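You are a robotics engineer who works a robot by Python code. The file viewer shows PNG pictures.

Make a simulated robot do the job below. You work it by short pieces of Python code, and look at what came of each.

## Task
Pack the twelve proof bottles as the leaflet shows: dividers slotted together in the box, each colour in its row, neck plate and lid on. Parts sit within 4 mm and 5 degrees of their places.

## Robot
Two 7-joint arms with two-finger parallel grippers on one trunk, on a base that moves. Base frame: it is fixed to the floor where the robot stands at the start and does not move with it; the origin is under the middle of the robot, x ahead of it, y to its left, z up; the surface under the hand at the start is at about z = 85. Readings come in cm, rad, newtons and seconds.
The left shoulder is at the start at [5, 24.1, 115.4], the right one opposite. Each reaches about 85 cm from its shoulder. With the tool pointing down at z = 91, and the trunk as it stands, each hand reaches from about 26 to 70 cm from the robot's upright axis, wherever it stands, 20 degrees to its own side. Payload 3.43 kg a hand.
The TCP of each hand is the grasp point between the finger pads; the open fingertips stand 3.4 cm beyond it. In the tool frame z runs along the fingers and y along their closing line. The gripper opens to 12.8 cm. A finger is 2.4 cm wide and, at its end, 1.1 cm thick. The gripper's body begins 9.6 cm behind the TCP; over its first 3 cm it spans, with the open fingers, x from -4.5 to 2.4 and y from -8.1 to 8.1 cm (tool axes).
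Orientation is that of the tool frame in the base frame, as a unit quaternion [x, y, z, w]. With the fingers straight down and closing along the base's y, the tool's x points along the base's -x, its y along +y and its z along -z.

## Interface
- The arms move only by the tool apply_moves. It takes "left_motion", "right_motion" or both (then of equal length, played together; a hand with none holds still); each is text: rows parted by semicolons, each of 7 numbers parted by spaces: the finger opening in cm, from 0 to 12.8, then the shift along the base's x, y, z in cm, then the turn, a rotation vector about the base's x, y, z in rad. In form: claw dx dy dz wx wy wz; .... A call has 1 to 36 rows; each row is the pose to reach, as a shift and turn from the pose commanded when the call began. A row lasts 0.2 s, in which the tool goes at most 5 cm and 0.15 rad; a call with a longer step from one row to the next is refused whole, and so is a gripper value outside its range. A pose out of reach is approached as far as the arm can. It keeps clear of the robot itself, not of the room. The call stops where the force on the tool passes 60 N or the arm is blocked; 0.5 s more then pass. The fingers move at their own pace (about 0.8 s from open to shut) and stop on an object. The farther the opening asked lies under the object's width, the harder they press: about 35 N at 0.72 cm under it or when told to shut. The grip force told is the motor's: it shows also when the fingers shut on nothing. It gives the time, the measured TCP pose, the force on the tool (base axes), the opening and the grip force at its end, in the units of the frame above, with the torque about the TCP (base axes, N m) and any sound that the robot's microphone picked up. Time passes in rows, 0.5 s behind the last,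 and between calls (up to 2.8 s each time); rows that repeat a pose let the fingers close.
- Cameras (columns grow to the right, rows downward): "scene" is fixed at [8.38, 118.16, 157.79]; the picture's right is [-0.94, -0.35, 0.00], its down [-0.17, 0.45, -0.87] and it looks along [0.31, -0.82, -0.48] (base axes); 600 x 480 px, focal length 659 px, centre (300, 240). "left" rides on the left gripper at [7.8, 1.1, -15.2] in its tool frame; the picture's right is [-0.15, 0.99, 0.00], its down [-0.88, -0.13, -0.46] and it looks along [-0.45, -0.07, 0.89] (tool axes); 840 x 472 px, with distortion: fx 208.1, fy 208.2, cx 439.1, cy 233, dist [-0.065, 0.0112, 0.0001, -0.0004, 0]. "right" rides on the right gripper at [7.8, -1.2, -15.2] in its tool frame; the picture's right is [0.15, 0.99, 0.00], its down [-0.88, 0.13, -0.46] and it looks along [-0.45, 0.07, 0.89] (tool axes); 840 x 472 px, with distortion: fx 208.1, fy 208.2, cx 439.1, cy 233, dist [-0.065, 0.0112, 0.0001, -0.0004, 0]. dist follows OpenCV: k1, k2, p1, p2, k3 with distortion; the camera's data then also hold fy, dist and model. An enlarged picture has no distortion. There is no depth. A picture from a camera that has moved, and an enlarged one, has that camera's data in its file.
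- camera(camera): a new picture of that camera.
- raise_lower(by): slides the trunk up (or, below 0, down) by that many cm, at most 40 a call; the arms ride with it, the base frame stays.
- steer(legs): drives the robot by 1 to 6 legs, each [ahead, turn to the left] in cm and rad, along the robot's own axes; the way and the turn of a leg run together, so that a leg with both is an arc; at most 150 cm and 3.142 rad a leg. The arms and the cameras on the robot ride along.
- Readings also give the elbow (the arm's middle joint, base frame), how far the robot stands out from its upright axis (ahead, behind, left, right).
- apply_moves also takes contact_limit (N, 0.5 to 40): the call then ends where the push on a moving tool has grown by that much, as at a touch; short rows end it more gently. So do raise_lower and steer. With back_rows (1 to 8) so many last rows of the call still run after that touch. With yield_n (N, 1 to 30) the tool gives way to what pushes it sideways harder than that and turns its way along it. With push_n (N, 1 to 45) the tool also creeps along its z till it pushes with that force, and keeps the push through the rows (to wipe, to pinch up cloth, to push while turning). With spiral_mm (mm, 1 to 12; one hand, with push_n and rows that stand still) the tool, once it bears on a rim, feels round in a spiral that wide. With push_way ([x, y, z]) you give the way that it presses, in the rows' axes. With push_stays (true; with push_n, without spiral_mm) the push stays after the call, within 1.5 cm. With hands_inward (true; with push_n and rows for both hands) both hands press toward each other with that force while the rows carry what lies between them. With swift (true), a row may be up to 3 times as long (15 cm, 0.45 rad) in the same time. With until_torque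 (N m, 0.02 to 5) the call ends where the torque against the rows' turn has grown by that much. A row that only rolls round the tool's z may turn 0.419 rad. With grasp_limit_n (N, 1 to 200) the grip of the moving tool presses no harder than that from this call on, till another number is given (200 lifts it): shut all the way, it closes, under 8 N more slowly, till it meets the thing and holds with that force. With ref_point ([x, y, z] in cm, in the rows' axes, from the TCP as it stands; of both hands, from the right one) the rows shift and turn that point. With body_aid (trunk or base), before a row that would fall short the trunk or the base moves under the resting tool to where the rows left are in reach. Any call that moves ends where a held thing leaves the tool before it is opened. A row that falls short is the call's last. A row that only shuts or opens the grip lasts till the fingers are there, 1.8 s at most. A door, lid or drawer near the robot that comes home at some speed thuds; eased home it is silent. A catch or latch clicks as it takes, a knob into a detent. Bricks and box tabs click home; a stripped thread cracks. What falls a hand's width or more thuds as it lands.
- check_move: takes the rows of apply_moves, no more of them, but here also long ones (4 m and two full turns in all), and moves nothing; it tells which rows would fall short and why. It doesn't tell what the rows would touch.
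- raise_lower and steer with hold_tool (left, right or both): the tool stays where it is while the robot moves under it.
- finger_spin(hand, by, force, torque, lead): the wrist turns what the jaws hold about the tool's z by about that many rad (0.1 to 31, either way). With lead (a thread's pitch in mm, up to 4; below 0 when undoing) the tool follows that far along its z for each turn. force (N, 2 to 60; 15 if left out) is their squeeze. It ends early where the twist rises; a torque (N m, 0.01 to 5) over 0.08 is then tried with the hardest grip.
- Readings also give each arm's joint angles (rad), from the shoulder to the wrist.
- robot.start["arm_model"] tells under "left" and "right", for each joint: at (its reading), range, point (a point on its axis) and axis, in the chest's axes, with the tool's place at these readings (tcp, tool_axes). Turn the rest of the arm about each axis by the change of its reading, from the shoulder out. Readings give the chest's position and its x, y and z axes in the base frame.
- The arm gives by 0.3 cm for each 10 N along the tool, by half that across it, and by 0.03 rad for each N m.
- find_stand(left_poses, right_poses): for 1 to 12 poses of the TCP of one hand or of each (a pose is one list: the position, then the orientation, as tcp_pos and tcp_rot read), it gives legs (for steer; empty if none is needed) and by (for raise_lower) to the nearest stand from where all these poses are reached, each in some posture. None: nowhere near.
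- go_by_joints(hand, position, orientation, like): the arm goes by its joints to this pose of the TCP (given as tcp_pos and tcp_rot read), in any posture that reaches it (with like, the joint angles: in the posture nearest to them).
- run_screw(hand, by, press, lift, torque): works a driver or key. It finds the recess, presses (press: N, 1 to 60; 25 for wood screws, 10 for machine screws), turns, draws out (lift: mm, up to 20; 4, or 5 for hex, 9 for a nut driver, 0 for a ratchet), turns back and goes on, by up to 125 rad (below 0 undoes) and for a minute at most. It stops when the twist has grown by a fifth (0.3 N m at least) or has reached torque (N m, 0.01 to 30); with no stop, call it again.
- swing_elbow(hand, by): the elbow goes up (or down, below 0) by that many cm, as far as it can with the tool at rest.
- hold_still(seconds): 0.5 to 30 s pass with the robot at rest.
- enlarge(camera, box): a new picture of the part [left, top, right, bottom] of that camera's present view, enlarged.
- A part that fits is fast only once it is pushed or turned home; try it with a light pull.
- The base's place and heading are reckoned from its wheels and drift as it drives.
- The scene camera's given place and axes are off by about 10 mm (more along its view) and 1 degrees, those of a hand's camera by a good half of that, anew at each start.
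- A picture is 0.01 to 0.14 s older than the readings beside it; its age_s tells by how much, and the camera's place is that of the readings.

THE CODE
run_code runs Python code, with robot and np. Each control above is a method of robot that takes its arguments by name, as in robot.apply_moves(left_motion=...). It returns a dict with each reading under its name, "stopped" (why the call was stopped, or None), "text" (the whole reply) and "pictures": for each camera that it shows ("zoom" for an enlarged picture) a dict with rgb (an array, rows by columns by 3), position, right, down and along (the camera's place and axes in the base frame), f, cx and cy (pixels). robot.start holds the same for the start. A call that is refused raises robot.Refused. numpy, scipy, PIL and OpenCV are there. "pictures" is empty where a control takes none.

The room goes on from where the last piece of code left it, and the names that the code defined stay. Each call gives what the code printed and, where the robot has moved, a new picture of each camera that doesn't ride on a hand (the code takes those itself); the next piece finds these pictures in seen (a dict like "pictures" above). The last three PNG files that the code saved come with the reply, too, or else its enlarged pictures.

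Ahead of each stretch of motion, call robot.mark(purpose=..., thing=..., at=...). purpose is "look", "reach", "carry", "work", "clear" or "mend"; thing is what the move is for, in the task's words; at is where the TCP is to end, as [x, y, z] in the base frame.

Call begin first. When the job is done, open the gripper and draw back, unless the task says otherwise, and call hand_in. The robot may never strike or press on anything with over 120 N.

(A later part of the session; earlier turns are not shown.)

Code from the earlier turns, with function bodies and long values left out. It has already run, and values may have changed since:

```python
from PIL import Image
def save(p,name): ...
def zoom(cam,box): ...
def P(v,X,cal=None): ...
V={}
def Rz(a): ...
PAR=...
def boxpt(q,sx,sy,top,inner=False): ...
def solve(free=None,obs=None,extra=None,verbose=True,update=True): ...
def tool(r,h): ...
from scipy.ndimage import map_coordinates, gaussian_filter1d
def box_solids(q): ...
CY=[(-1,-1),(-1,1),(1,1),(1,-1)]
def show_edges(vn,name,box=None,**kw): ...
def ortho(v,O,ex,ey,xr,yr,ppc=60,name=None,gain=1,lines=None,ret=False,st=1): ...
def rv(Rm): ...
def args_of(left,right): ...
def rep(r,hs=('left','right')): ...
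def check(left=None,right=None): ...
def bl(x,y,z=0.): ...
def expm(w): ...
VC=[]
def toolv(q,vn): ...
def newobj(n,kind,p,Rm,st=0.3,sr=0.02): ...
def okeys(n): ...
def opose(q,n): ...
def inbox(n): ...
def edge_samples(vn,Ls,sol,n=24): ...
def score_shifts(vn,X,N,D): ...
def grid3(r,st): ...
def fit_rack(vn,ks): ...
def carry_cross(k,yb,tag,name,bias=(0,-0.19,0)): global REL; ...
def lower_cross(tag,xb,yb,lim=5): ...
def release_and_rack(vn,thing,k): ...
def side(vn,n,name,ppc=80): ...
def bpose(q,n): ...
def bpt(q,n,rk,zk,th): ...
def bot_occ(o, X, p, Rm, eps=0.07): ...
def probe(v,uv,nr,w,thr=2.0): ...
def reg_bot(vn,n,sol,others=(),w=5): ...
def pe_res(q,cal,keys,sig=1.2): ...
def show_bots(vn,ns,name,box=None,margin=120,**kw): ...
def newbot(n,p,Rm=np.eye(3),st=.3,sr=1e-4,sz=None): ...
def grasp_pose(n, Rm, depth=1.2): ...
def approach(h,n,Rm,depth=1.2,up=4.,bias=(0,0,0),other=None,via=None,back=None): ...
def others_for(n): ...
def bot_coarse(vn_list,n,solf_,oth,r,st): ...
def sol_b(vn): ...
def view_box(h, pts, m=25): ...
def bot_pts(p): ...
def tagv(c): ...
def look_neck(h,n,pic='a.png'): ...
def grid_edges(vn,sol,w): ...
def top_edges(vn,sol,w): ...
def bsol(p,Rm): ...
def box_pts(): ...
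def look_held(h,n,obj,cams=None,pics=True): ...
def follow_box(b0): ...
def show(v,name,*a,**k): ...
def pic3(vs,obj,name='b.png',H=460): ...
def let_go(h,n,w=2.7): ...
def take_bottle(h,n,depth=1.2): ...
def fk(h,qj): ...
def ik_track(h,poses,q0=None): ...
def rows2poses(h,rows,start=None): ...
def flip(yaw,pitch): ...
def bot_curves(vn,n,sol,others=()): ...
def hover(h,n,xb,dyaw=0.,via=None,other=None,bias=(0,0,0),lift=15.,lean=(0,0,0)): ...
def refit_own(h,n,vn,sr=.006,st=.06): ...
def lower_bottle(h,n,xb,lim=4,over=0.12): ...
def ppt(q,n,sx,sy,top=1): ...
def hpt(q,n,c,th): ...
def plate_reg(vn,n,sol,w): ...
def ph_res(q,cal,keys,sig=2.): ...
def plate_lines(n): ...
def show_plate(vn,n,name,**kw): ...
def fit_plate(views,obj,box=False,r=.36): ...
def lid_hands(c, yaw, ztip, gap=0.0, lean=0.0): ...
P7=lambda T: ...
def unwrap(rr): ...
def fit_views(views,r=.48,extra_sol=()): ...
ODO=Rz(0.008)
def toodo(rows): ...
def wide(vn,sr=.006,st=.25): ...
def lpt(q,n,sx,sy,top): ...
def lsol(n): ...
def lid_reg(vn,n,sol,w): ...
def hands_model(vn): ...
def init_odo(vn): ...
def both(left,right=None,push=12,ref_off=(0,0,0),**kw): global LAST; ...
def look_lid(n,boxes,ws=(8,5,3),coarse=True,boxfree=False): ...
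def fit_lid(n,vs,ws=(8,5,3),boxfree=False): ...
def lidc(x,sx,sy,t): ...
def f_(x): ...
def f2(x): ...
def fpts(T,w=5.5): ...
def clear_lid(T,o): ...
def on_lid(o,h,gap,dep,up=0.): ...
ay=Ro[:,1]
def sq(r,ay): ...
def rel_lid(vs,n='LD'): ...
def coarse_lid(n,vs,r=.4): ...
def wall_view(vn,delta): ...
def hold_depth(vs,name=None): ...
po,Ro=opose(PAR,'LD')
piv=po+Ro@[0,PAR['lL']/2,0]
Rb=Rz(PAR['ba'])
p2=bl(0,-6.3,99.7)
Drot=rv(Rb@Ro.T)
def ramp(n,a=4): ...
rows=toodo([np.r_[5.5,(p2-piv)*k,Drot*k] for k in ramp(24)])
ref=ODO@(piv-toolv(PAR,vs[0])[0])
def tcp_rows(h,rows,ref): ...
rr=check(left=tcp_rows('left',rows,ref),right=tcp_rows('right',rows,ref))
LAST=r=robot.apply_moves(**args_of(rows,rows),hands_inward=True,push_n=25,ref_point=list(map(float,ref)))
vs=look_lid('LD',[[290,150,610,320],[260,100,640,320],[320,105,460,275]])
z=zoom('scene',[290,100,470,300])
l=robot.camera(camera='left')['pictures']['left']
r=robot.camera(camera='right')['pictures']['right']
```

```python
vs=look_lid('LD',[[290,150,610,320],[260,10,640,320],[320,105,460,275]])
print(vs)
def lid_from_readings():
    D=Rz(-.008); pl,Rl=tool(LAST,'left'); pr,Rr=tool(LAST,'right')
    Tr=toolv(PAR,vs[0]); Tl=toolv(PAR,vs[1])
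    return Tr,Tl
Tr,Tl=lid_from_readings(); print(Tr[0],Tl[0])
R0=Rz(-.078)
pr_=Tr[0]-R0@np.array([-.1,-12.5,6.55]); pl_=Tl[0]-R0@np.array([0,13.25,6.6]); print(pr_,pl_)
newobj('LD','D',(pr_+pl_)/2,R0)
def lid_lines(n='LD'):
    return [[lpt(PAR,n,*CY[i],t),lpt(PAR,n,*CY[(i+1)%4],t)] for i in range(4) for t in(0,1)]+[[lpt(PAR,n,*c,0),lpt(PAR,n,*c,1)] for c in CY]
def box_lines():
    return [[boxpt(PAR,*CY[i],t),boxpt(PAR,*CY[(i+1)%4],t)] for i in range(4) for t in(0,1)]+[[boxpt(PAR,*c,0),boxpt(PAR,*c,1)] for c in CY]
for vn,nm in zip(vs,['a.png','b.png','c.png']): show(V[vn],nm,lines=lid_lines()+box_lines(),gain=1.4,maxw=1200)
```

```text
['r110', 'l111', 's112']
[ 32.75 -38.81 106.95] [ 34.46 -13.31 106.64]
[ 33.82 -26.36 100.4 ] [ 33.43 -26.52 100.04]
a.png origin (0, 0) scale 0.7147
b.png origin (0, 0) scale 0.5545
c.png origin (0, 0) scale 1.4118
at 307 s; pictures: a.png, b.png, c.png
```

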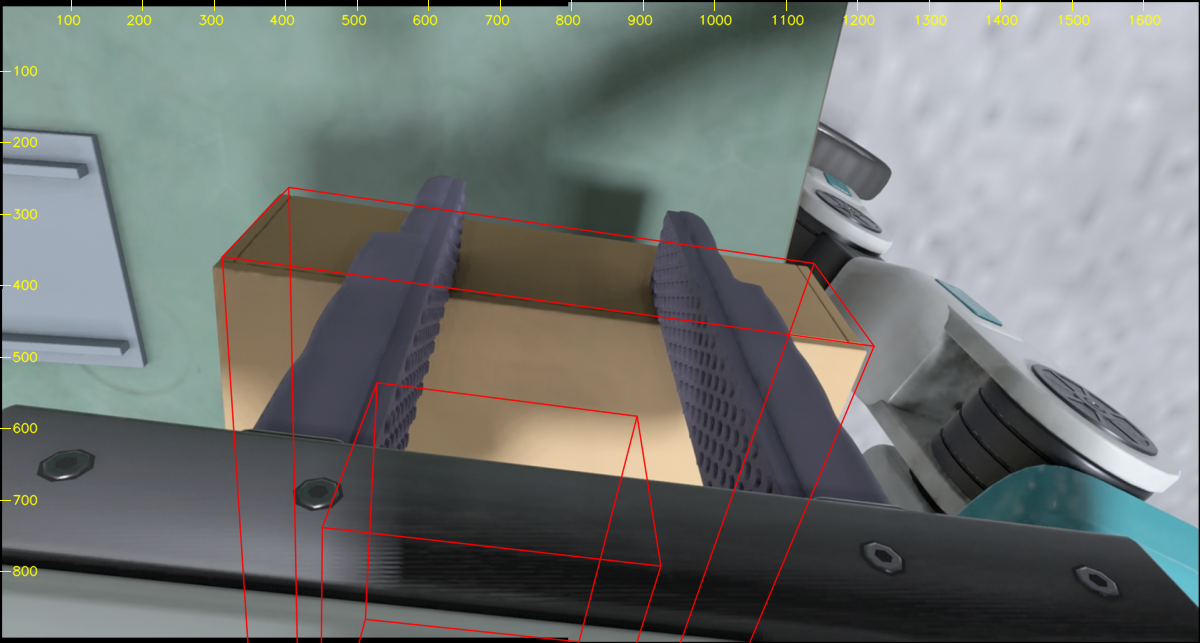

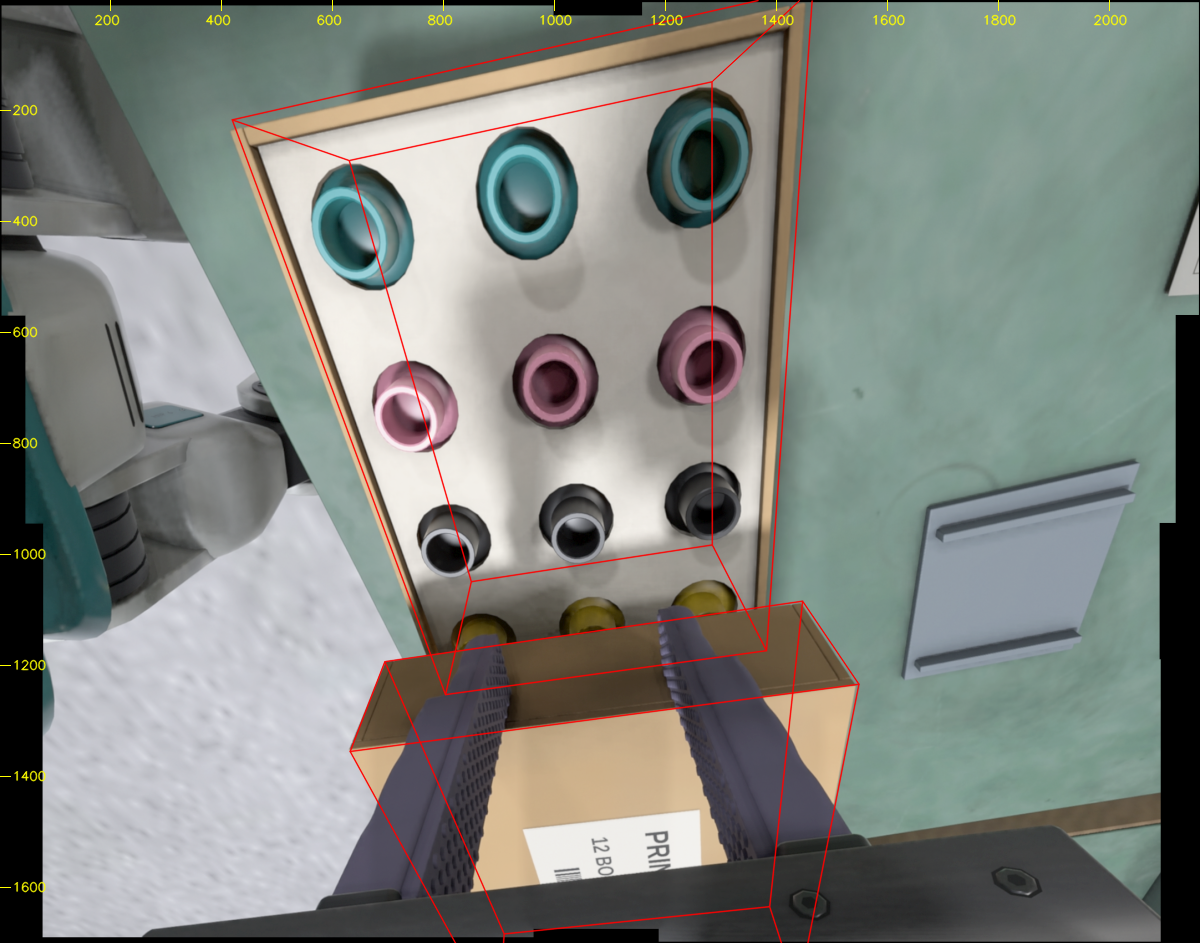

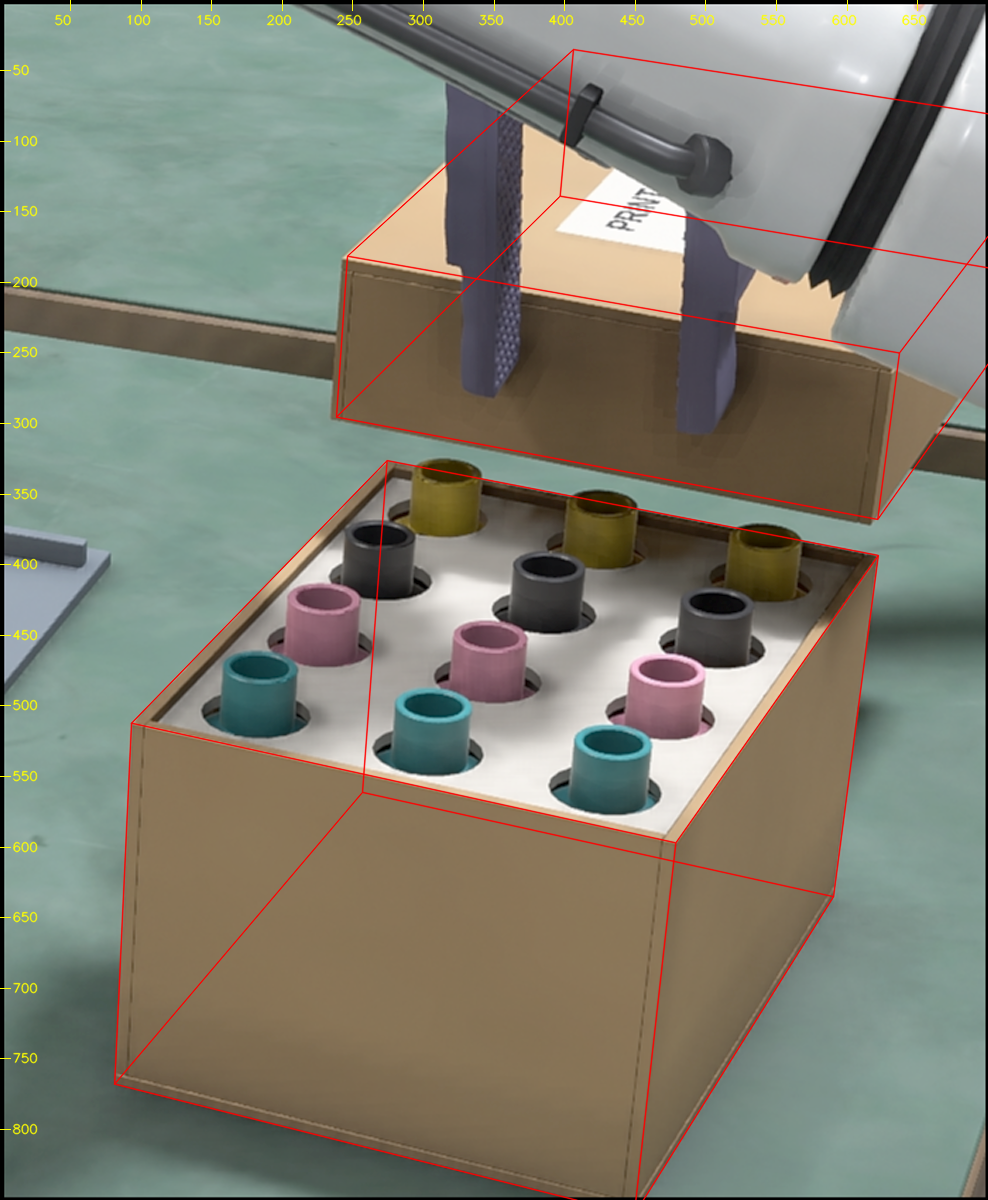

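```python
def clickfit(n,clicks,vs,free_extra=()):
    obs=[(vn,fn,a,np.array(uv,float),1.5) for vn,fn,a,uv in clicks]
    solve(sum([okeys(v) for v in vs if v in VC],[])+okeys(n)+list(free_extra),obs=obs,extra=[],verbose=True)
    for vn,fn,a,uv in clicks: print(vn,a,(P(V[vn],fn(PAR,*a))[0]-uv).round(1))
vr,vl,vsn=vs
s1,s2,s3=.7147,.5545,1.4118
cl=[(vr,lpt,('LD',1,-1,0),np.array([290,195])/s1),(vr,lpt,('LD',1,-1,1),np.array([213,267])/s1),(vr,lpt,('LD',-1,-1,1),np.array([870,348])/s1),(vr,lpt,('LD',-1,-1,0),np.array([808,266])/s1),
(vl,lpt,('LD',-1,1,0),np.array([385,661])/s2),(vl,lpt,('LD',1,1,0),np.array([803,601])/s2),(vl,lpt,('LD',-1,1,1),np.array([350,751])/s2),(vl,lpt,('LD',1,1,1),np.array([858,684])/s2),
(vl,boxpt,(-1,1,1),np.array([231,130])/s2),
(vsn,lpt,('LD',1,1,1),np.array([343,259])/s3),(vsn,lpt,('LD',1,1,0),np.array([331,418])/s3),(vsn,lpt,('LD',-1,1,0),np.array([871,523])/s3)]
clickfit('LD',cl,vs)
fit_lid('LD',vs,ws=(4,3,3))
for vn,nm in zip(vs,['a.png','b.png','c.png']): show_edges(vn,nm,gain=1.4,maxw=1200)
```

```text
rms 1.3 n 42
r110_0=-0.001(0.002)  r110_1=0.000(0.002)  r110_2=-0.009(0.002)  r110_3=-0.233(0.061)  r110_4=-0.239(0.049)  r110_5=-0.120(0.108)  l111_0=0.000(0.002)  l111_1=-0.000(0.002)  l111_2=-0.009(0.001)  l111_3=0.012(0.032)  l111_4=-0.090(0.030)  l111_5=-0.045(0.042)  LD_0=-0.002(0.004)  LD_1=-0.008(0.003)  LD_2=0.006(0.002)  LD_3=0.174(0.039)  LD_4=0.173(0.037)  LD_5=-0.039(0.056)
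r110 ('LD', 1, -1, 0) [-10.9  -0.3]
r110 ('LD', 1, -1, 1) [ 3.7 -0.5]
r110 ('LD', -1, -1, 1) [-1.4  1.6]
r110 ('LD', -1, -1, 0) [ 1.1 -0.7]
l111 ('LD', -1, 1, 0) [0.7 0.9]
l111 ('LD', 1, 1, 0) [-0.5 -0.6]
l111 ('LD', -1, 1, 1) [-0.5 -0.2]
l111 ('LD', 1, 1, 1) [0.1 0.1]
l111 (-1, 1, 1) [ 0.4 -0.5]
s112 ('LD', 1, 1, 1) [-0.3 -1.3]
s112 ('LD', 1, 1, 0) [-0.4 -0. ]
s112 ('LD', -1, 1, 0) [0.9 0.4]
rms 0.45 n 74
r110_0=-0.000(0.002)  r110_1=0.000(0.002)  r110_2=-0.009(0.002)  r110_3=-0.318(0.035)  r110_4=-0.279(0.022)  r110_5=-0.032(0.058)  l111_0=0.001(0.002)  l111_1=-0.000(0.001)  l111_2=-0.007(0.001)  l111_3=0.109(0.017)  l111_4=-0.091(0.018)  l111_5=-0.033(0.015)  LD_0=-0.010(0.002)  LD_1=-0.008(0.002)  LD_2=0.003(0.001)  LD_3=0.187(0.020)  LD_4=0.111(0.017)  LD_5=0.001(0.028)
rms 0.46 n 76
r110_0=-0.000(0.002)  r110_1=0.000(0.002)  r110_2=-0.009(0.002)  r110_3=-0.318(0.035)  r110_4=-0.279(0.021)  r110_5=-0.044(0.055)  l111_0=0.001(0.002)  l111_1=-0.000(0.001)  l111_2=-0.007(0.001)  l111_3=0.111(0.017)  l111_4=-0.094(0.018)  l111_5=-0.033(0.015)  LD_0=-0.010(0.002)  LD_1=-0.008(0.002)  LD_2=0.003(0.001)  LD_3=0.190(0.020)  LD_4=0.110(0.017)  LD_5=-0.003(0.029)
lid [ 33.82 -26.33 100.22] [-0.0097, -0.0088, -0.0751]
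right [ -0.07 -12.61   6.57] [0.0285, 0.0079, -0.0033]
left [-0.07 13.17  6.51] [-0.1882, 0.0154, 0.0005]
a.png origin (0, 0) scale 0.7147
b.png origin (0, 0) scale 0.5545
c.png origin (0, 0) scale 1.4118
at 307 s; pictures: a.png, b.png, c.png
```

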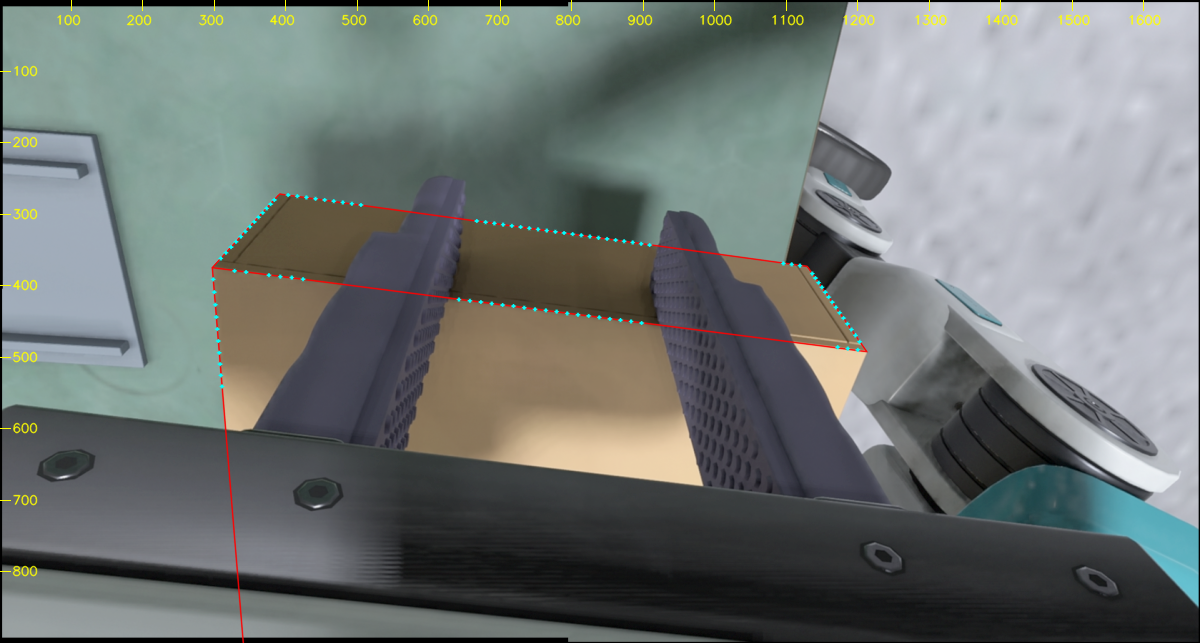

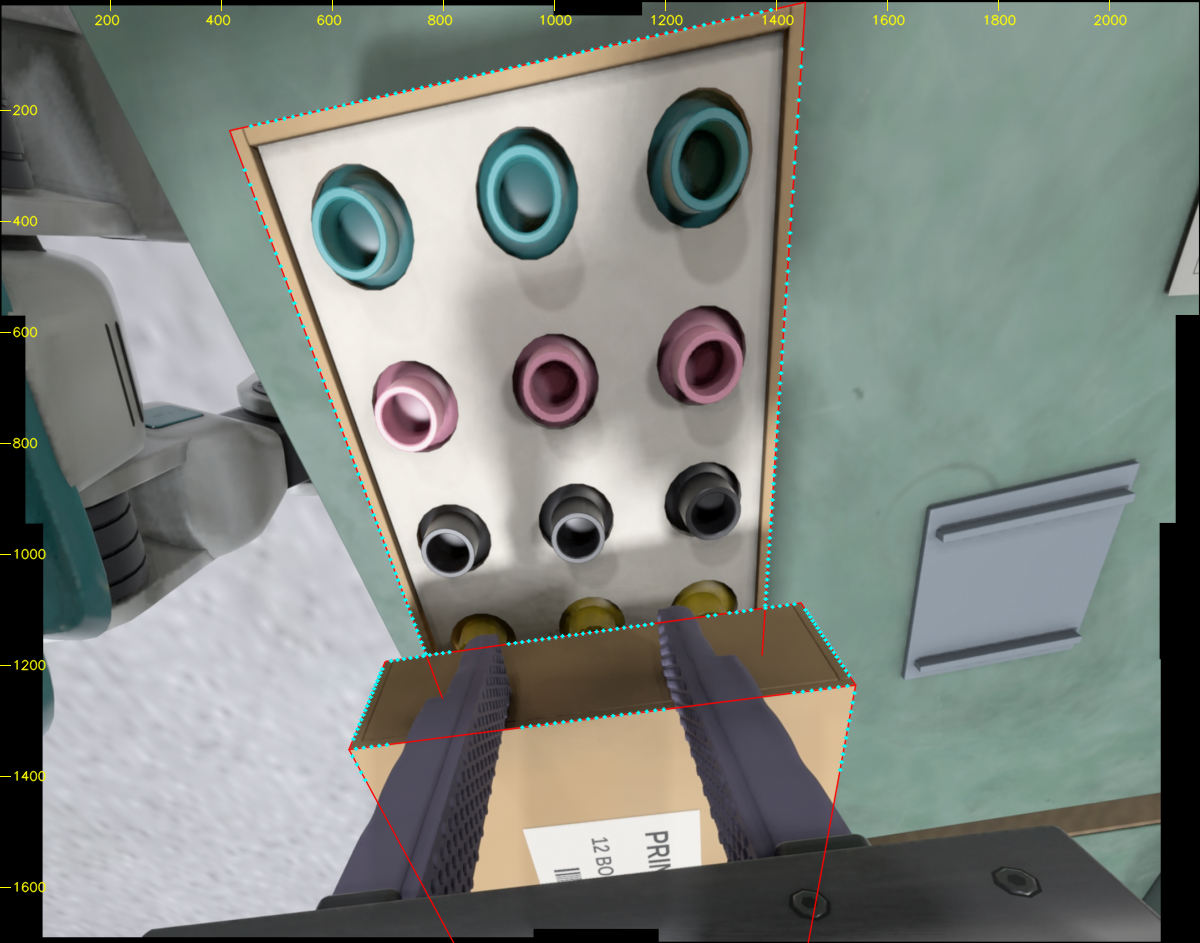

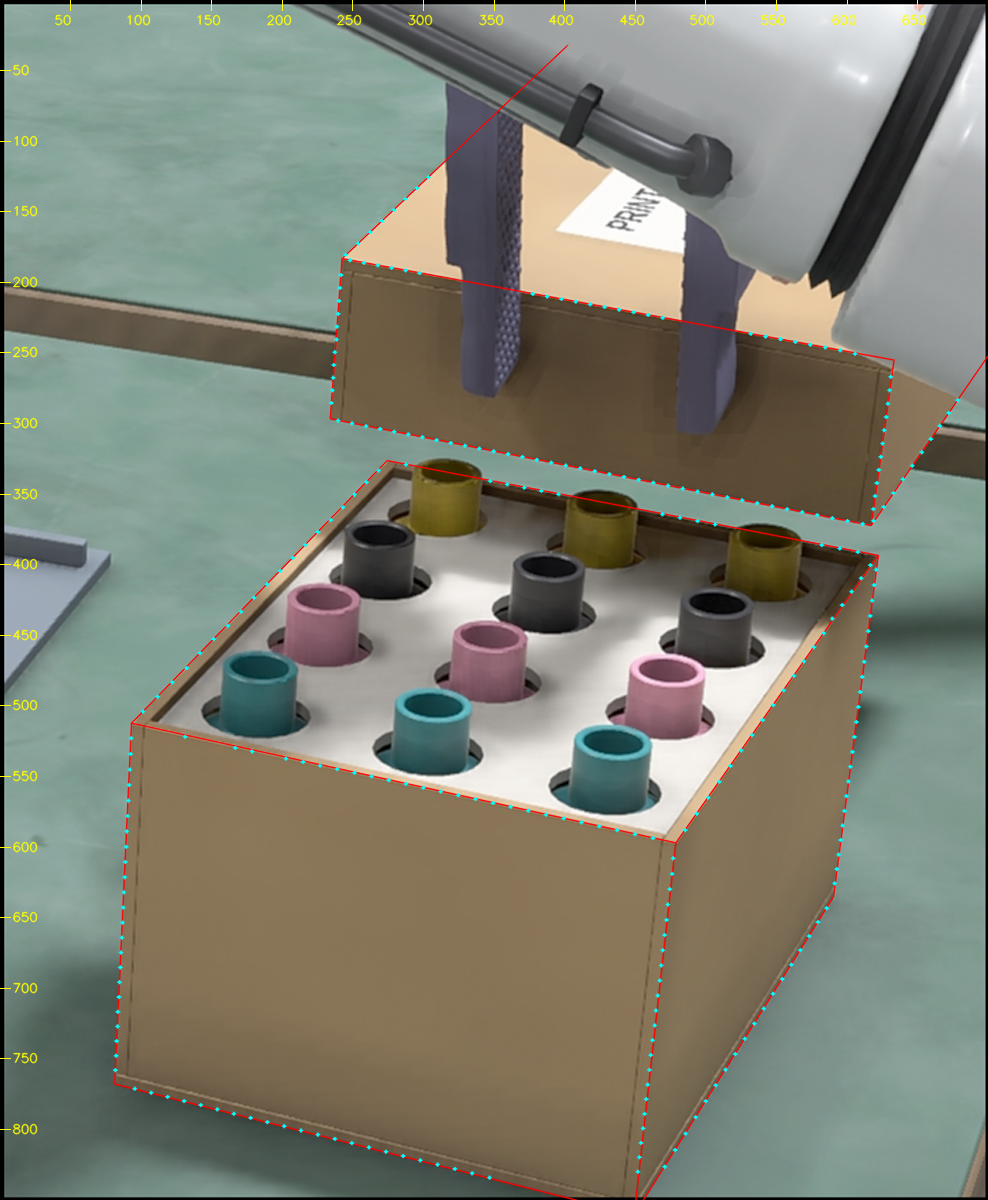

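```python
def lid_rows(pts,ts,Rgoal,n='LD',vs_=None):
    # pts: lid bottom-centre positions (model frame); ts: 0..1 share of the turn
    vs_=vs_ or vs; po,Ro=opose(PAR,n); mid=(toolv(PAR,vs_[0])[0]+toolv(PAR,vs_[1])[0])/2; w=rv(Rgoal@Ro.T); rows=[]
    for p,t in zip(pts,ts): rows.append(np.r_[5.5,p+expm(w*t)@(mid-po)-mid,w*t])
    return np.array(rows)
po,Ro=opose(PAR,'LD'); goal=np.array([PAR['bx'],PAR['by'],97.65]); Rg=Rz(PAR['ba'])
a=po; b=np.r_[goal[:2],99.5]; d=(b-a)/np.linalg.norm(b-a)
c0=b-d*1.6; c1=b+[0,0,-1.2]
Dn=list(np.linspace(a,c0,60))+[(1-t)**2*c0+2*t*(1-t)*b+t*t*c1 for t in np.linspace(0,1,30)[1:]]+list(np.linspace(c1,goal,10)[1:]); Dn=np.array(Dn)
S=np.r_[0,np.cumsum(np.linalg.norm(np.diff(Dn,axis=0),axis=1))]
n=27; k=np.arange(1,n+1); sp=np.minimum(1,np.minimum(k/4,(n+1-k)/11)); s=np.cumsum(sp)/sp.sum()*S[-1]
pts=np.stack([np.interp(s,S,Dn[:,i]) for i in range(3)],1)
rows=lid_rows(pts,np.minimum(1,s/S[-1]/.85),Rg); print(np.c_[pts,rows[:,1:]].round(3))
R_=toodo(rows); ref=(tool(LAST,'left')[0]-tool(LAST,'right')[0])/2
check(tcp_rows('left',R_,ref),tcp_rows('right',R_,ref));
```

```text
[[ 33.84 -26.1  100.21   0.02   0.23  -0.01   0.     0.    -0.  ]
 [ 33.87 -25.65 100.19   0.06   0.68  -0.03   0.     0.    -0.  ]
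 [ 33.93 -24.97 100.16   0.12   1.35  -0.06   0.     0.    -0.  ]
 [ 34.01 -24.07 100.12   0.2    2.25  -0.09   0.     0.    -0.  ]
 [ 34.09 -23.16 100.08   0.28   3.16  -0.13   0.     0.    -0.  ]
 [ 34.16 -22.25 100.05   0.36   4.06  -0.17   0.     0.    -0.  ]
 [ 34.24 -21.35 100.01   0.44   4.96  -0.21   0.     0.    -0.  ]
 [ 34.32 -20.44  99.97   0.52   5.86  -0.24   0.     0.    -0.  ]
 [ 34.4  -19.54  99.93   0.6    6.77  -0.28   0.     0.    -0.  ]
 [ 34.47 -18.63  99.9    0.69   7.67  -0.32   0.01   0.    -0.  ]
 [ 34.55 -17.73  99.86   0.77   8.57  -0.36   0.01   0.01  -0.  ]
 [ 34.63 -16.82  99.82   0.85   9.47  -0.39   0.01   0.01  -0.  ]
 [ 34.7  -15.91  99.78   0.93  10.37  -0.43   0.01   0.01  -0.  ]
 [ 34.78 -15.01  99.75   1.01  11.28  -0.47   0.01   0.01  -0.  ]
 [ 34.86 -14.1   99.71   1.09  12.18  -0.51   0.01   0.01  -0.  ]
 [ 34.94 -13.2   99.67   1.17  13.08  -0.54   0.01   0.01  -0.  ]
 [ 35.02 -12.29  99.63   1.25  13.98  -0.58   0.01   0.01  -0.  ]
 [ 35.09 -11.47  99.6    1.32  14.8   -0.61   0.01   0.01  -0.01]
 [ 35.15 -10.72  99.57   1.39  15.54  -0.65   0.01   0.01  -0.01]
 [ 35.2  -10.07  99.48   1.45  16.19  -0.73   0.01   0.01  -0.01]
 [ 35.25  -9.55  99.25   1.49  16.72  -0.97   0.01   0.01  -0.01]
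 [ 35.28  -9.23  98.87   1.52  17.04  -1.34   0.01   0.01  -0.01]
 [ 35.28  -9.12  98.48   1.53  17.14  -1.74   0.01   0.01  -0.01]
 [ 35.29  -9.11  98.15   1.53  17.16  -2.07   0.01   0.01  -0.01]
 [ 35.29  -9.11  97.9    1.53  17.16  -2.31   0.01   0.01  -0.01]
 [ 35.29  -9.11  97.73   1.53  17.16  -2.48   0.01   0.01  -0.01]
 [ 35.29  -9.11  97.65   1.53  17.16  -2.56   0.01   0.01  -0.01]]
every row is in reach
at 307 s; pictures: scene
```

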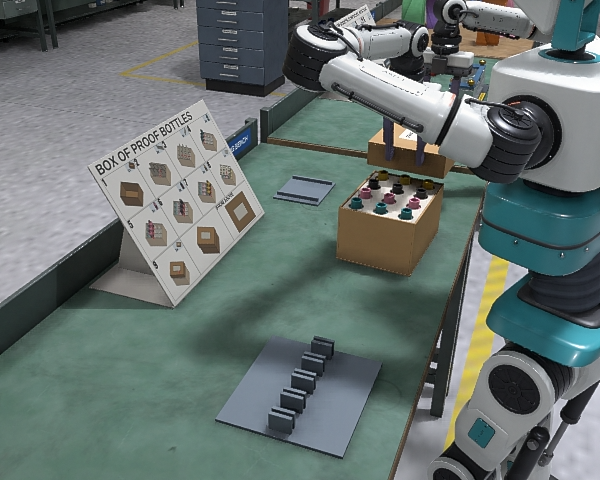

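```python
z=zoom('scene',[85,95,275,310]); save(z,'a.png')
z=zoom('scene',[190,180,270,260]); save(z,'b.png')
z=zoom('left',[630,0,840,120]); save(z,'c.png')
```

```text
at 307 s; pictures: a.png, b.png, c.png
```

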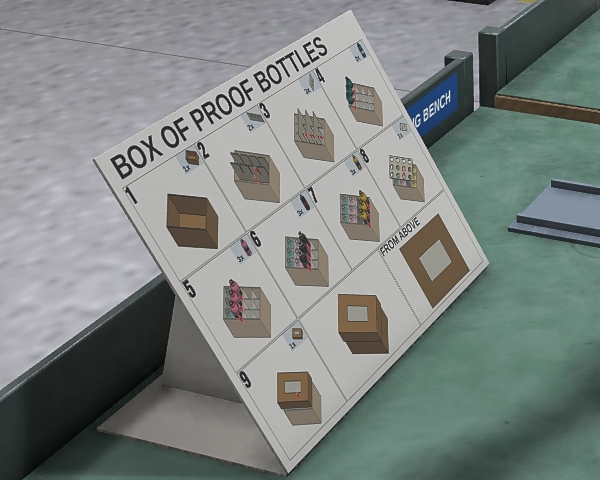

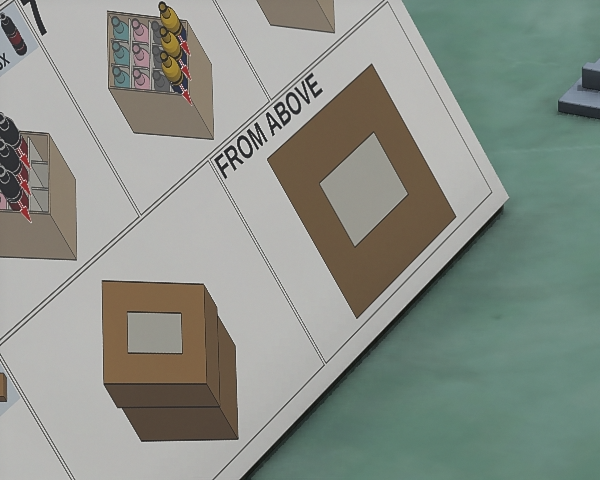

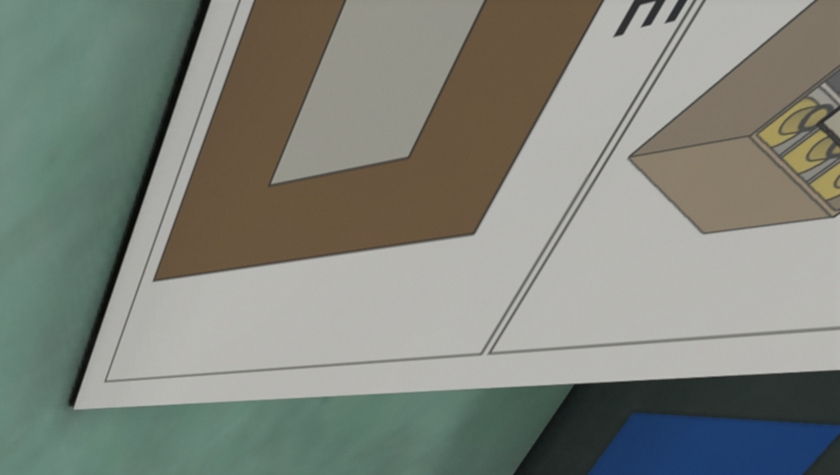

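```python
at=tool(LAST,'right')[0]+R_[-1,1:4]
robot.mark(purpose='carry',thing='lid',at=list(map(float,at)))
T0={h:tool(LAST,h) for h in('left','right')}; REL={}
po,Ro=opose(PAR,'LD')
for h,vn in (('right',vs[0]),('left',vs[1])):
    T=toolv(PAR,vn); REL[h]=(Ro.T@(T[0]-po),Ro.T@T[1])
r=both(R_,push=25); sq(r,Rz(-.072)[:,1])
for h in('left','right'): print(h,tool(r,h)[0]-T0[h][0],tcp_rows(h,R_[-1:],ref)[0][1:4])
vs=look_lid('LD',[[290,110,610,320],[260,100,640,320],[320,125,480,295]])
hold_depth(vs)
for vn,nm in zip(vs,['a.png','b.png','c.png']): show(V[vn],nm,lines=box_lines(),gain=1.4,maxw=1200)
```

```text
t 312.7 stopped: None
  left [ 36.11   4.09 104.31] yaw -1.644 z-axis [ -22. -187. -982.] w 5.55 gf 0.1 F [2.1, 25.4, -0.4] M [0.75, -0.04, -0.09] q [ 1.87  1.07 -1.67  2.39  1.79 -1.39  0.06]
  right [ 34.28 -21.52 104.08] yaw 1.496 z-axis [  -10.    29. -1000.] w 5.49 gf 0.2 F [-1.6, -25.5, -0.9] M [-0.76, 0.07, 0.21] q [ 1.64  0.47 -1.47  1.87 -1.45  1.66  2.66]
   ["left joints allow a turn about the tool's z of: [2.967, -2.967]", "right joints allow a turn about the tool's z of: [0.349, -5.585]"]
left along 25.5 rest [ 0.27 -0.02 -0.4 ] M [0.75, -0.04, -0.09]
right along -25.5 rest [ 0.24 -0.02 -0.9 ] M [-0.76, 0.07, 0.21]
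apart 25.68
left [ 1.31 17.14 -2.28] [ 1.46 17.16 -2.44]
right [ 1.3  17.11 -2.68] [ 1.33 17.17 -2.68]
r113 top edge above tips 2.17 lower edge -3.18
l114 top edge above tips 1.95 lower edge -3.43
a.png origin (0, 0) scale 0.7034
b.png origin (0, 0) scale 0.5837
c.png origin (0, 0) scale 1.4118
at 313 s; pictures: scene, a.png, b.png, c.png
```

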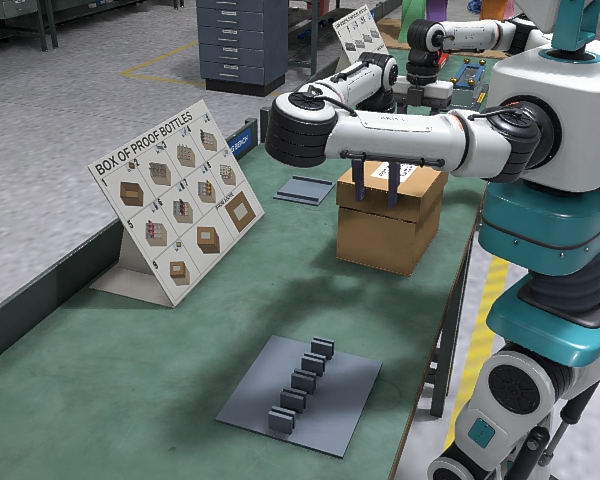

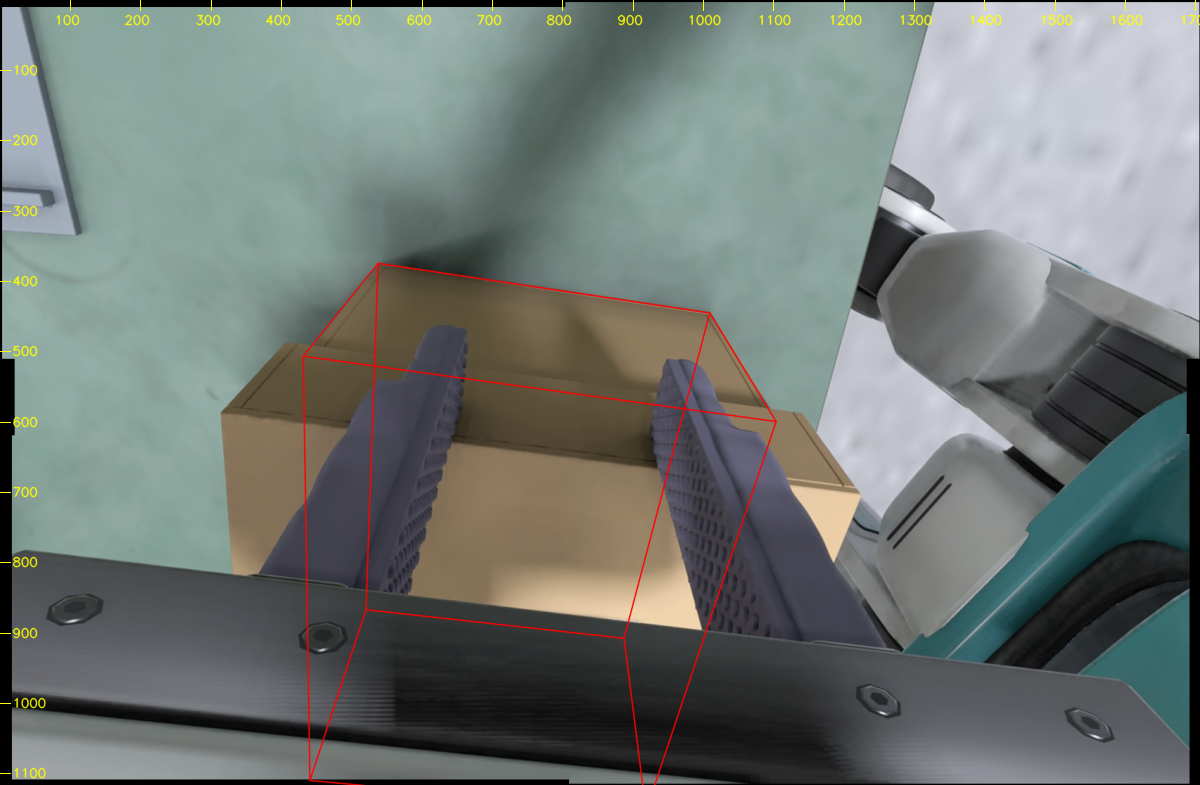

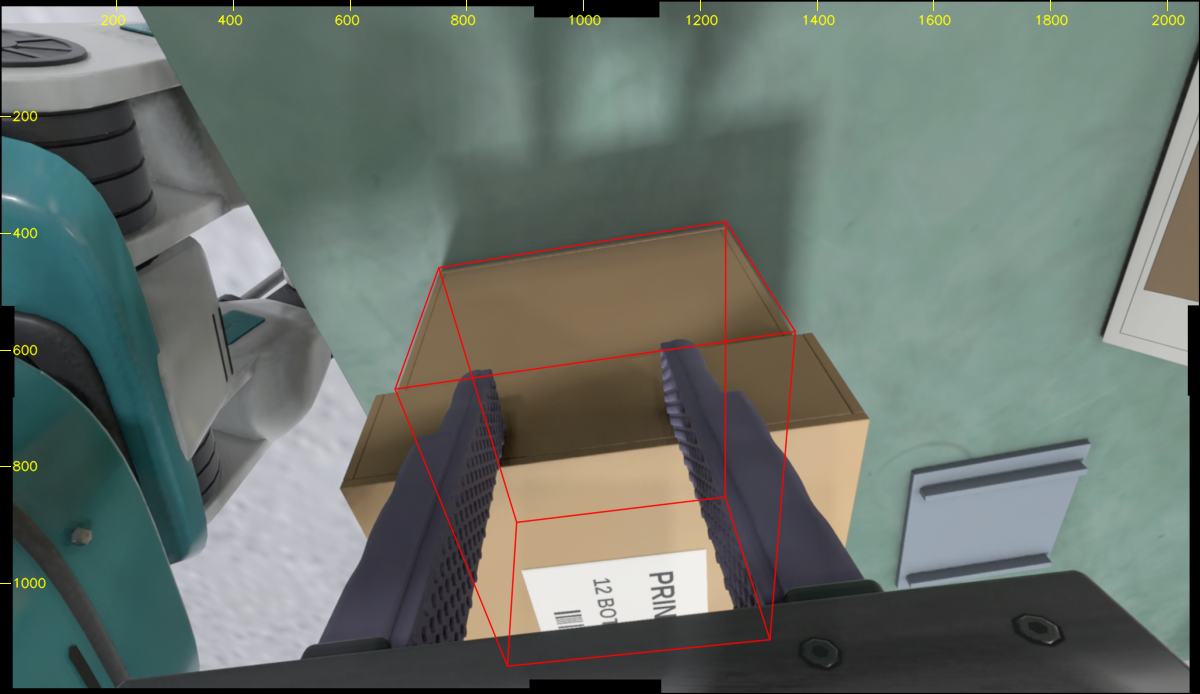

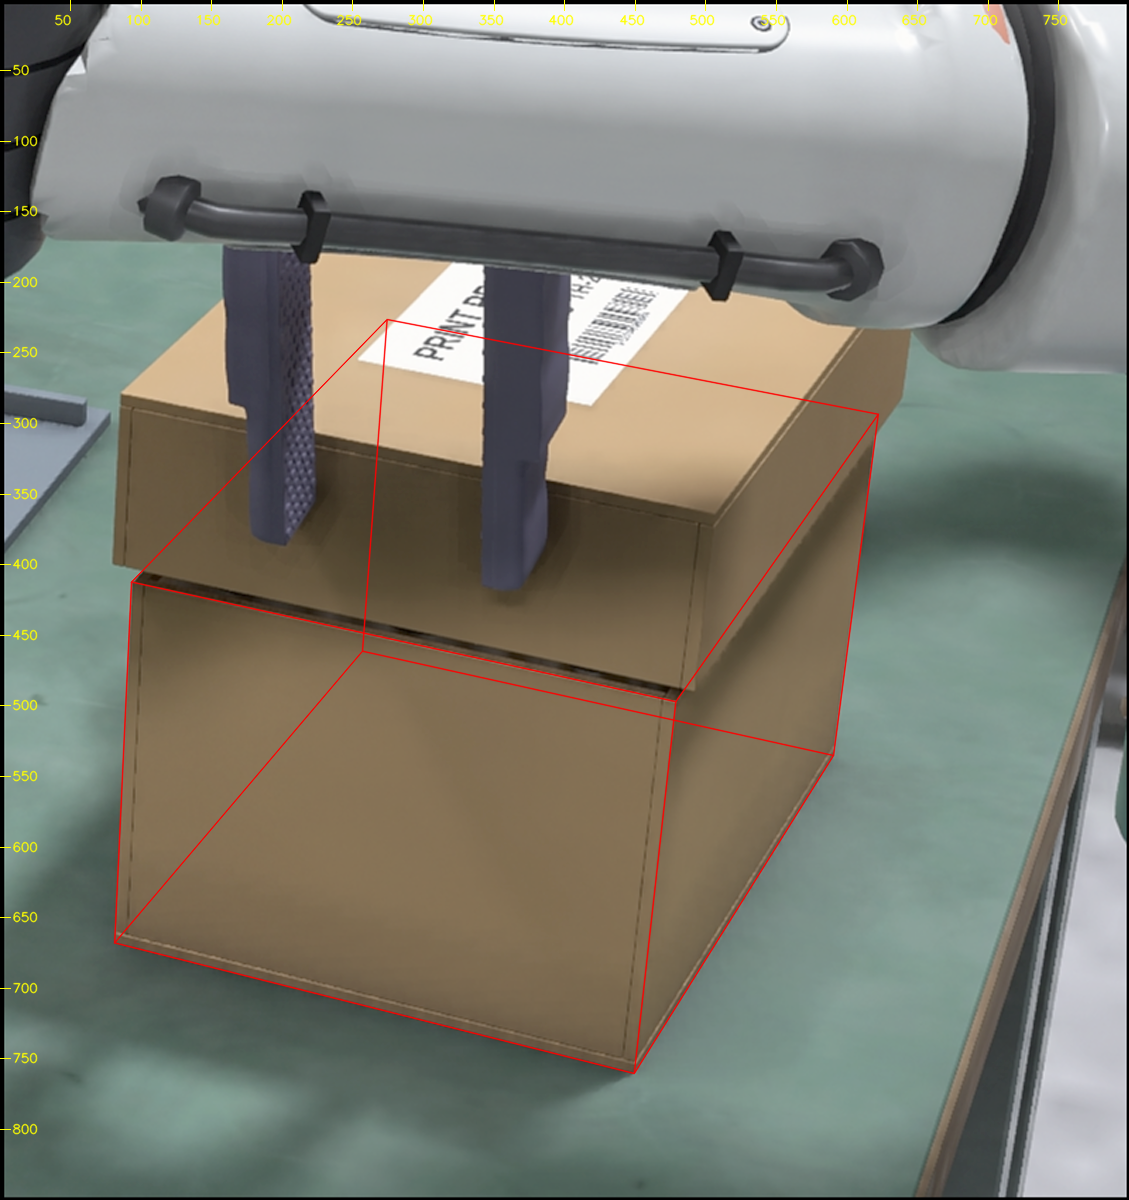

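```python
vr,vl,vsn=vs
def lid_from_rel(vs):
    out=[]
    for h,vn in (('right',vs[0]),('left',vs[1])):
        T=toolv(PAR,vn); Ro=T[1]@REL[h][1].T; out.append((T[0]-Ro@REL[h][0],Ro))
    return (out[0][0]+out[1][0])/2
newobj('LD','D',lid_from_rel(vs),Rz(PAR['ba']))
s1,s2,s3=.7034,.5837,1.4118
A=lambda x,y,s:np.array([x,y])/s
cl=[(vr,lpt,('LD',1,-1,0),A(286,343,s1)),(vr,lpt,('LD',1,-1,1),A(221,412,s1)),(vr,lpt,('LD',-1,-1,1),A(860,492,s1)),(vr,lpt,('LD',-1,-1,0),A(801,413,s1)),
(vr,boxpt,(1,-1,0),A(378,264,s1)),(vr,boxpt,(-1,-1,0),A(710,315,s1)),
(vl,lpt,('LD',-1,1,0),A(376,395,s2)),(vl,lpt,('LD',1,1,0),A(811,333,s2)),(vl,lpt,('LD',-1,1,1),A(341,488,s2)),(vl,lpt,('LD',1,1,1),A(869,419,s2)),
(vl,boxpt,(-1,1,0),A(441,272,s2)),(vl,boxpt,(1,1,0),A(726,227,s2)),
(vsn,lpt,('LD',1,1,1),A(121,394,s3)),(vsn,lpt,('LD',1,1,0),A(113,564,s3)),(vsn,lpt,('LD',-1,1,0),A(695,691,s3)),(vsn,lpt,('LD',-1,1,1),A(715,514,s3)),(vsn,lpt,('LD',-1,-1,0),A(903,395,s3))]
clickfit('LD',cl,vs)
p_,R__=inbox('LD'); print('in box',p_.round(3).tolist(),rv(R__).round(4).tolist())
fit_lid('LD',vs,ws=(4,3,3))
p_,R__=inbox('LD'); print('in box',p_.round(3).tolist(),rv(R__).round(4).tolist())
for vn,nm in zip(vs,['a.png','b.png','c.png']): show_edges(vn,nm,gain=1.4,maxw=1200)
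```

```text
rms 0.63 n 52
r113_0=-0.002(0.002)  r113_1=0.001(0.002)  r113_2=-0.009(0.002)  r113_3=-0.135(0.037)  r113_4=-0.303(0.045)  r113_5=0.034(0.065)  l114_0=0.003(0.002)  l114_1=0.000(0.002)  l114_2=-0.007(0.002)  l114_3=0.026(0.031)  l114_4=-0.050(0.049)  l114_5=0.093(0.045)  LD_0=0.010(0.003)  LD_1=-0.001(0.002)  LD_2=0.002(0.002)  LD_3=0.089(0.022)  LD_4=0.129(0.042)  LD_5=-0.159(0.037)
r113 ('LD', 1, -1, 0) [-0.2 -0.9]
r113 ('LD', 1, -1, 1) [0.  0.1]
r113 ('LD', -1, -1, 1) [-0.4  2.5]
r113 ('LD', -1, -1, 0) [ 0.3 -0.5]
r113 (1, -1, 0) [0.7 0.4]
r113 (-1, -1, 0) [-0.4 -2. ]
l114 ('LD', -1, 1, 0) [1.2 0.9]
l114 ('LD', 1, 1, 0) [ 0.8 -0.5]
l114 ('LD', -1, 1, 1) [-0.6  0.6]
l114 ('LD', 1, 1, 1) [-0.5  0.3]
l114 (-1, 1, 0) [-0.4 -1. ]
l114 (1, 1, 0) [-0.4 -1.8]
s115 ('LD', 1, 1, 1) [ 0. -0.]
s115 ('LD', 1, 1, 0) [-0.2  0.6]
s115 ('LD', -1, 1, 0) [0.2 0.4]
s115 ('LD', -1, 1, 1) [0.7 0.4]
s115 ('LD', -1, -1, 0) [-0.4  1.8]
in box [-0.082, -0.098, 97.525] [0.0098, 0.0001, 0.0025]
rms 0.5 n 80
r113_0=0.000(0.001)  r113_1=0.001(0.001)  r113_2=-0.008(0.001)  r113_3=-0.102(0.023)  r113_4=-0.272(0.020)  r113_5=-0.015(0.044)  l114_0=0.002(0.001)  l114_1=-0.000(0.001)  l114_2=-0.008(0.001)  l114_3=0.065(0.019)  l114_4=-0.093(0.020)  l114_5=0.080(0.021)  LD_0=0.011(0.002)  LD_1=-0.001(0.001)  LD_2=0.002(0.001)  LD_3=0.123(0.011)  LD_4=0.143(0.016)  LD_5=-0.131(0.023)
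rms 0.46 n 80
r113_0=0.000(0.001)  r113_1=0.001(0.001)  r113_2=-0.009(0.001)  r113_3=-0.107(0.023)  r113_4=-0.272(0.020)  r113_5=-0.011(0.044)  l114_0=0.002(0.001)  l114_1=-0.000(0.001)  l114_2=-0.008(0.001)  l114_3=0.065(0.019)  l114_4=-0.094(0.020)  l114_5=0.079(0.021)  LD_0=0.010(0.002)  LD_1=-0.001(0.001)  LD_2=0.002(0.001)  LD_3=0.120(0.010)  LD_4=0.141(0.016)  LD_5=-0.130(0.023)
lid [35.23 -9.19 97.55] [0.0104, -0.0009, -0.0784]
right [ -0.06 -12.58   6.71] [0.0182, 0.0111, -0.0022]
left [-0.17 13.21  6.63] [-0.2014, 0.0126, -0.0019]
in box [-0.051, -0.083, 97.554] [0.0104, -0.0005, 0.0017]
a.png origin (0, 0) scale 0.7034
b.png origin (0, 0) scale 0.5837
c.png origin (0, 0) scale 1.4118
at 313 s; pictures: a.png, b.png, c.png
```

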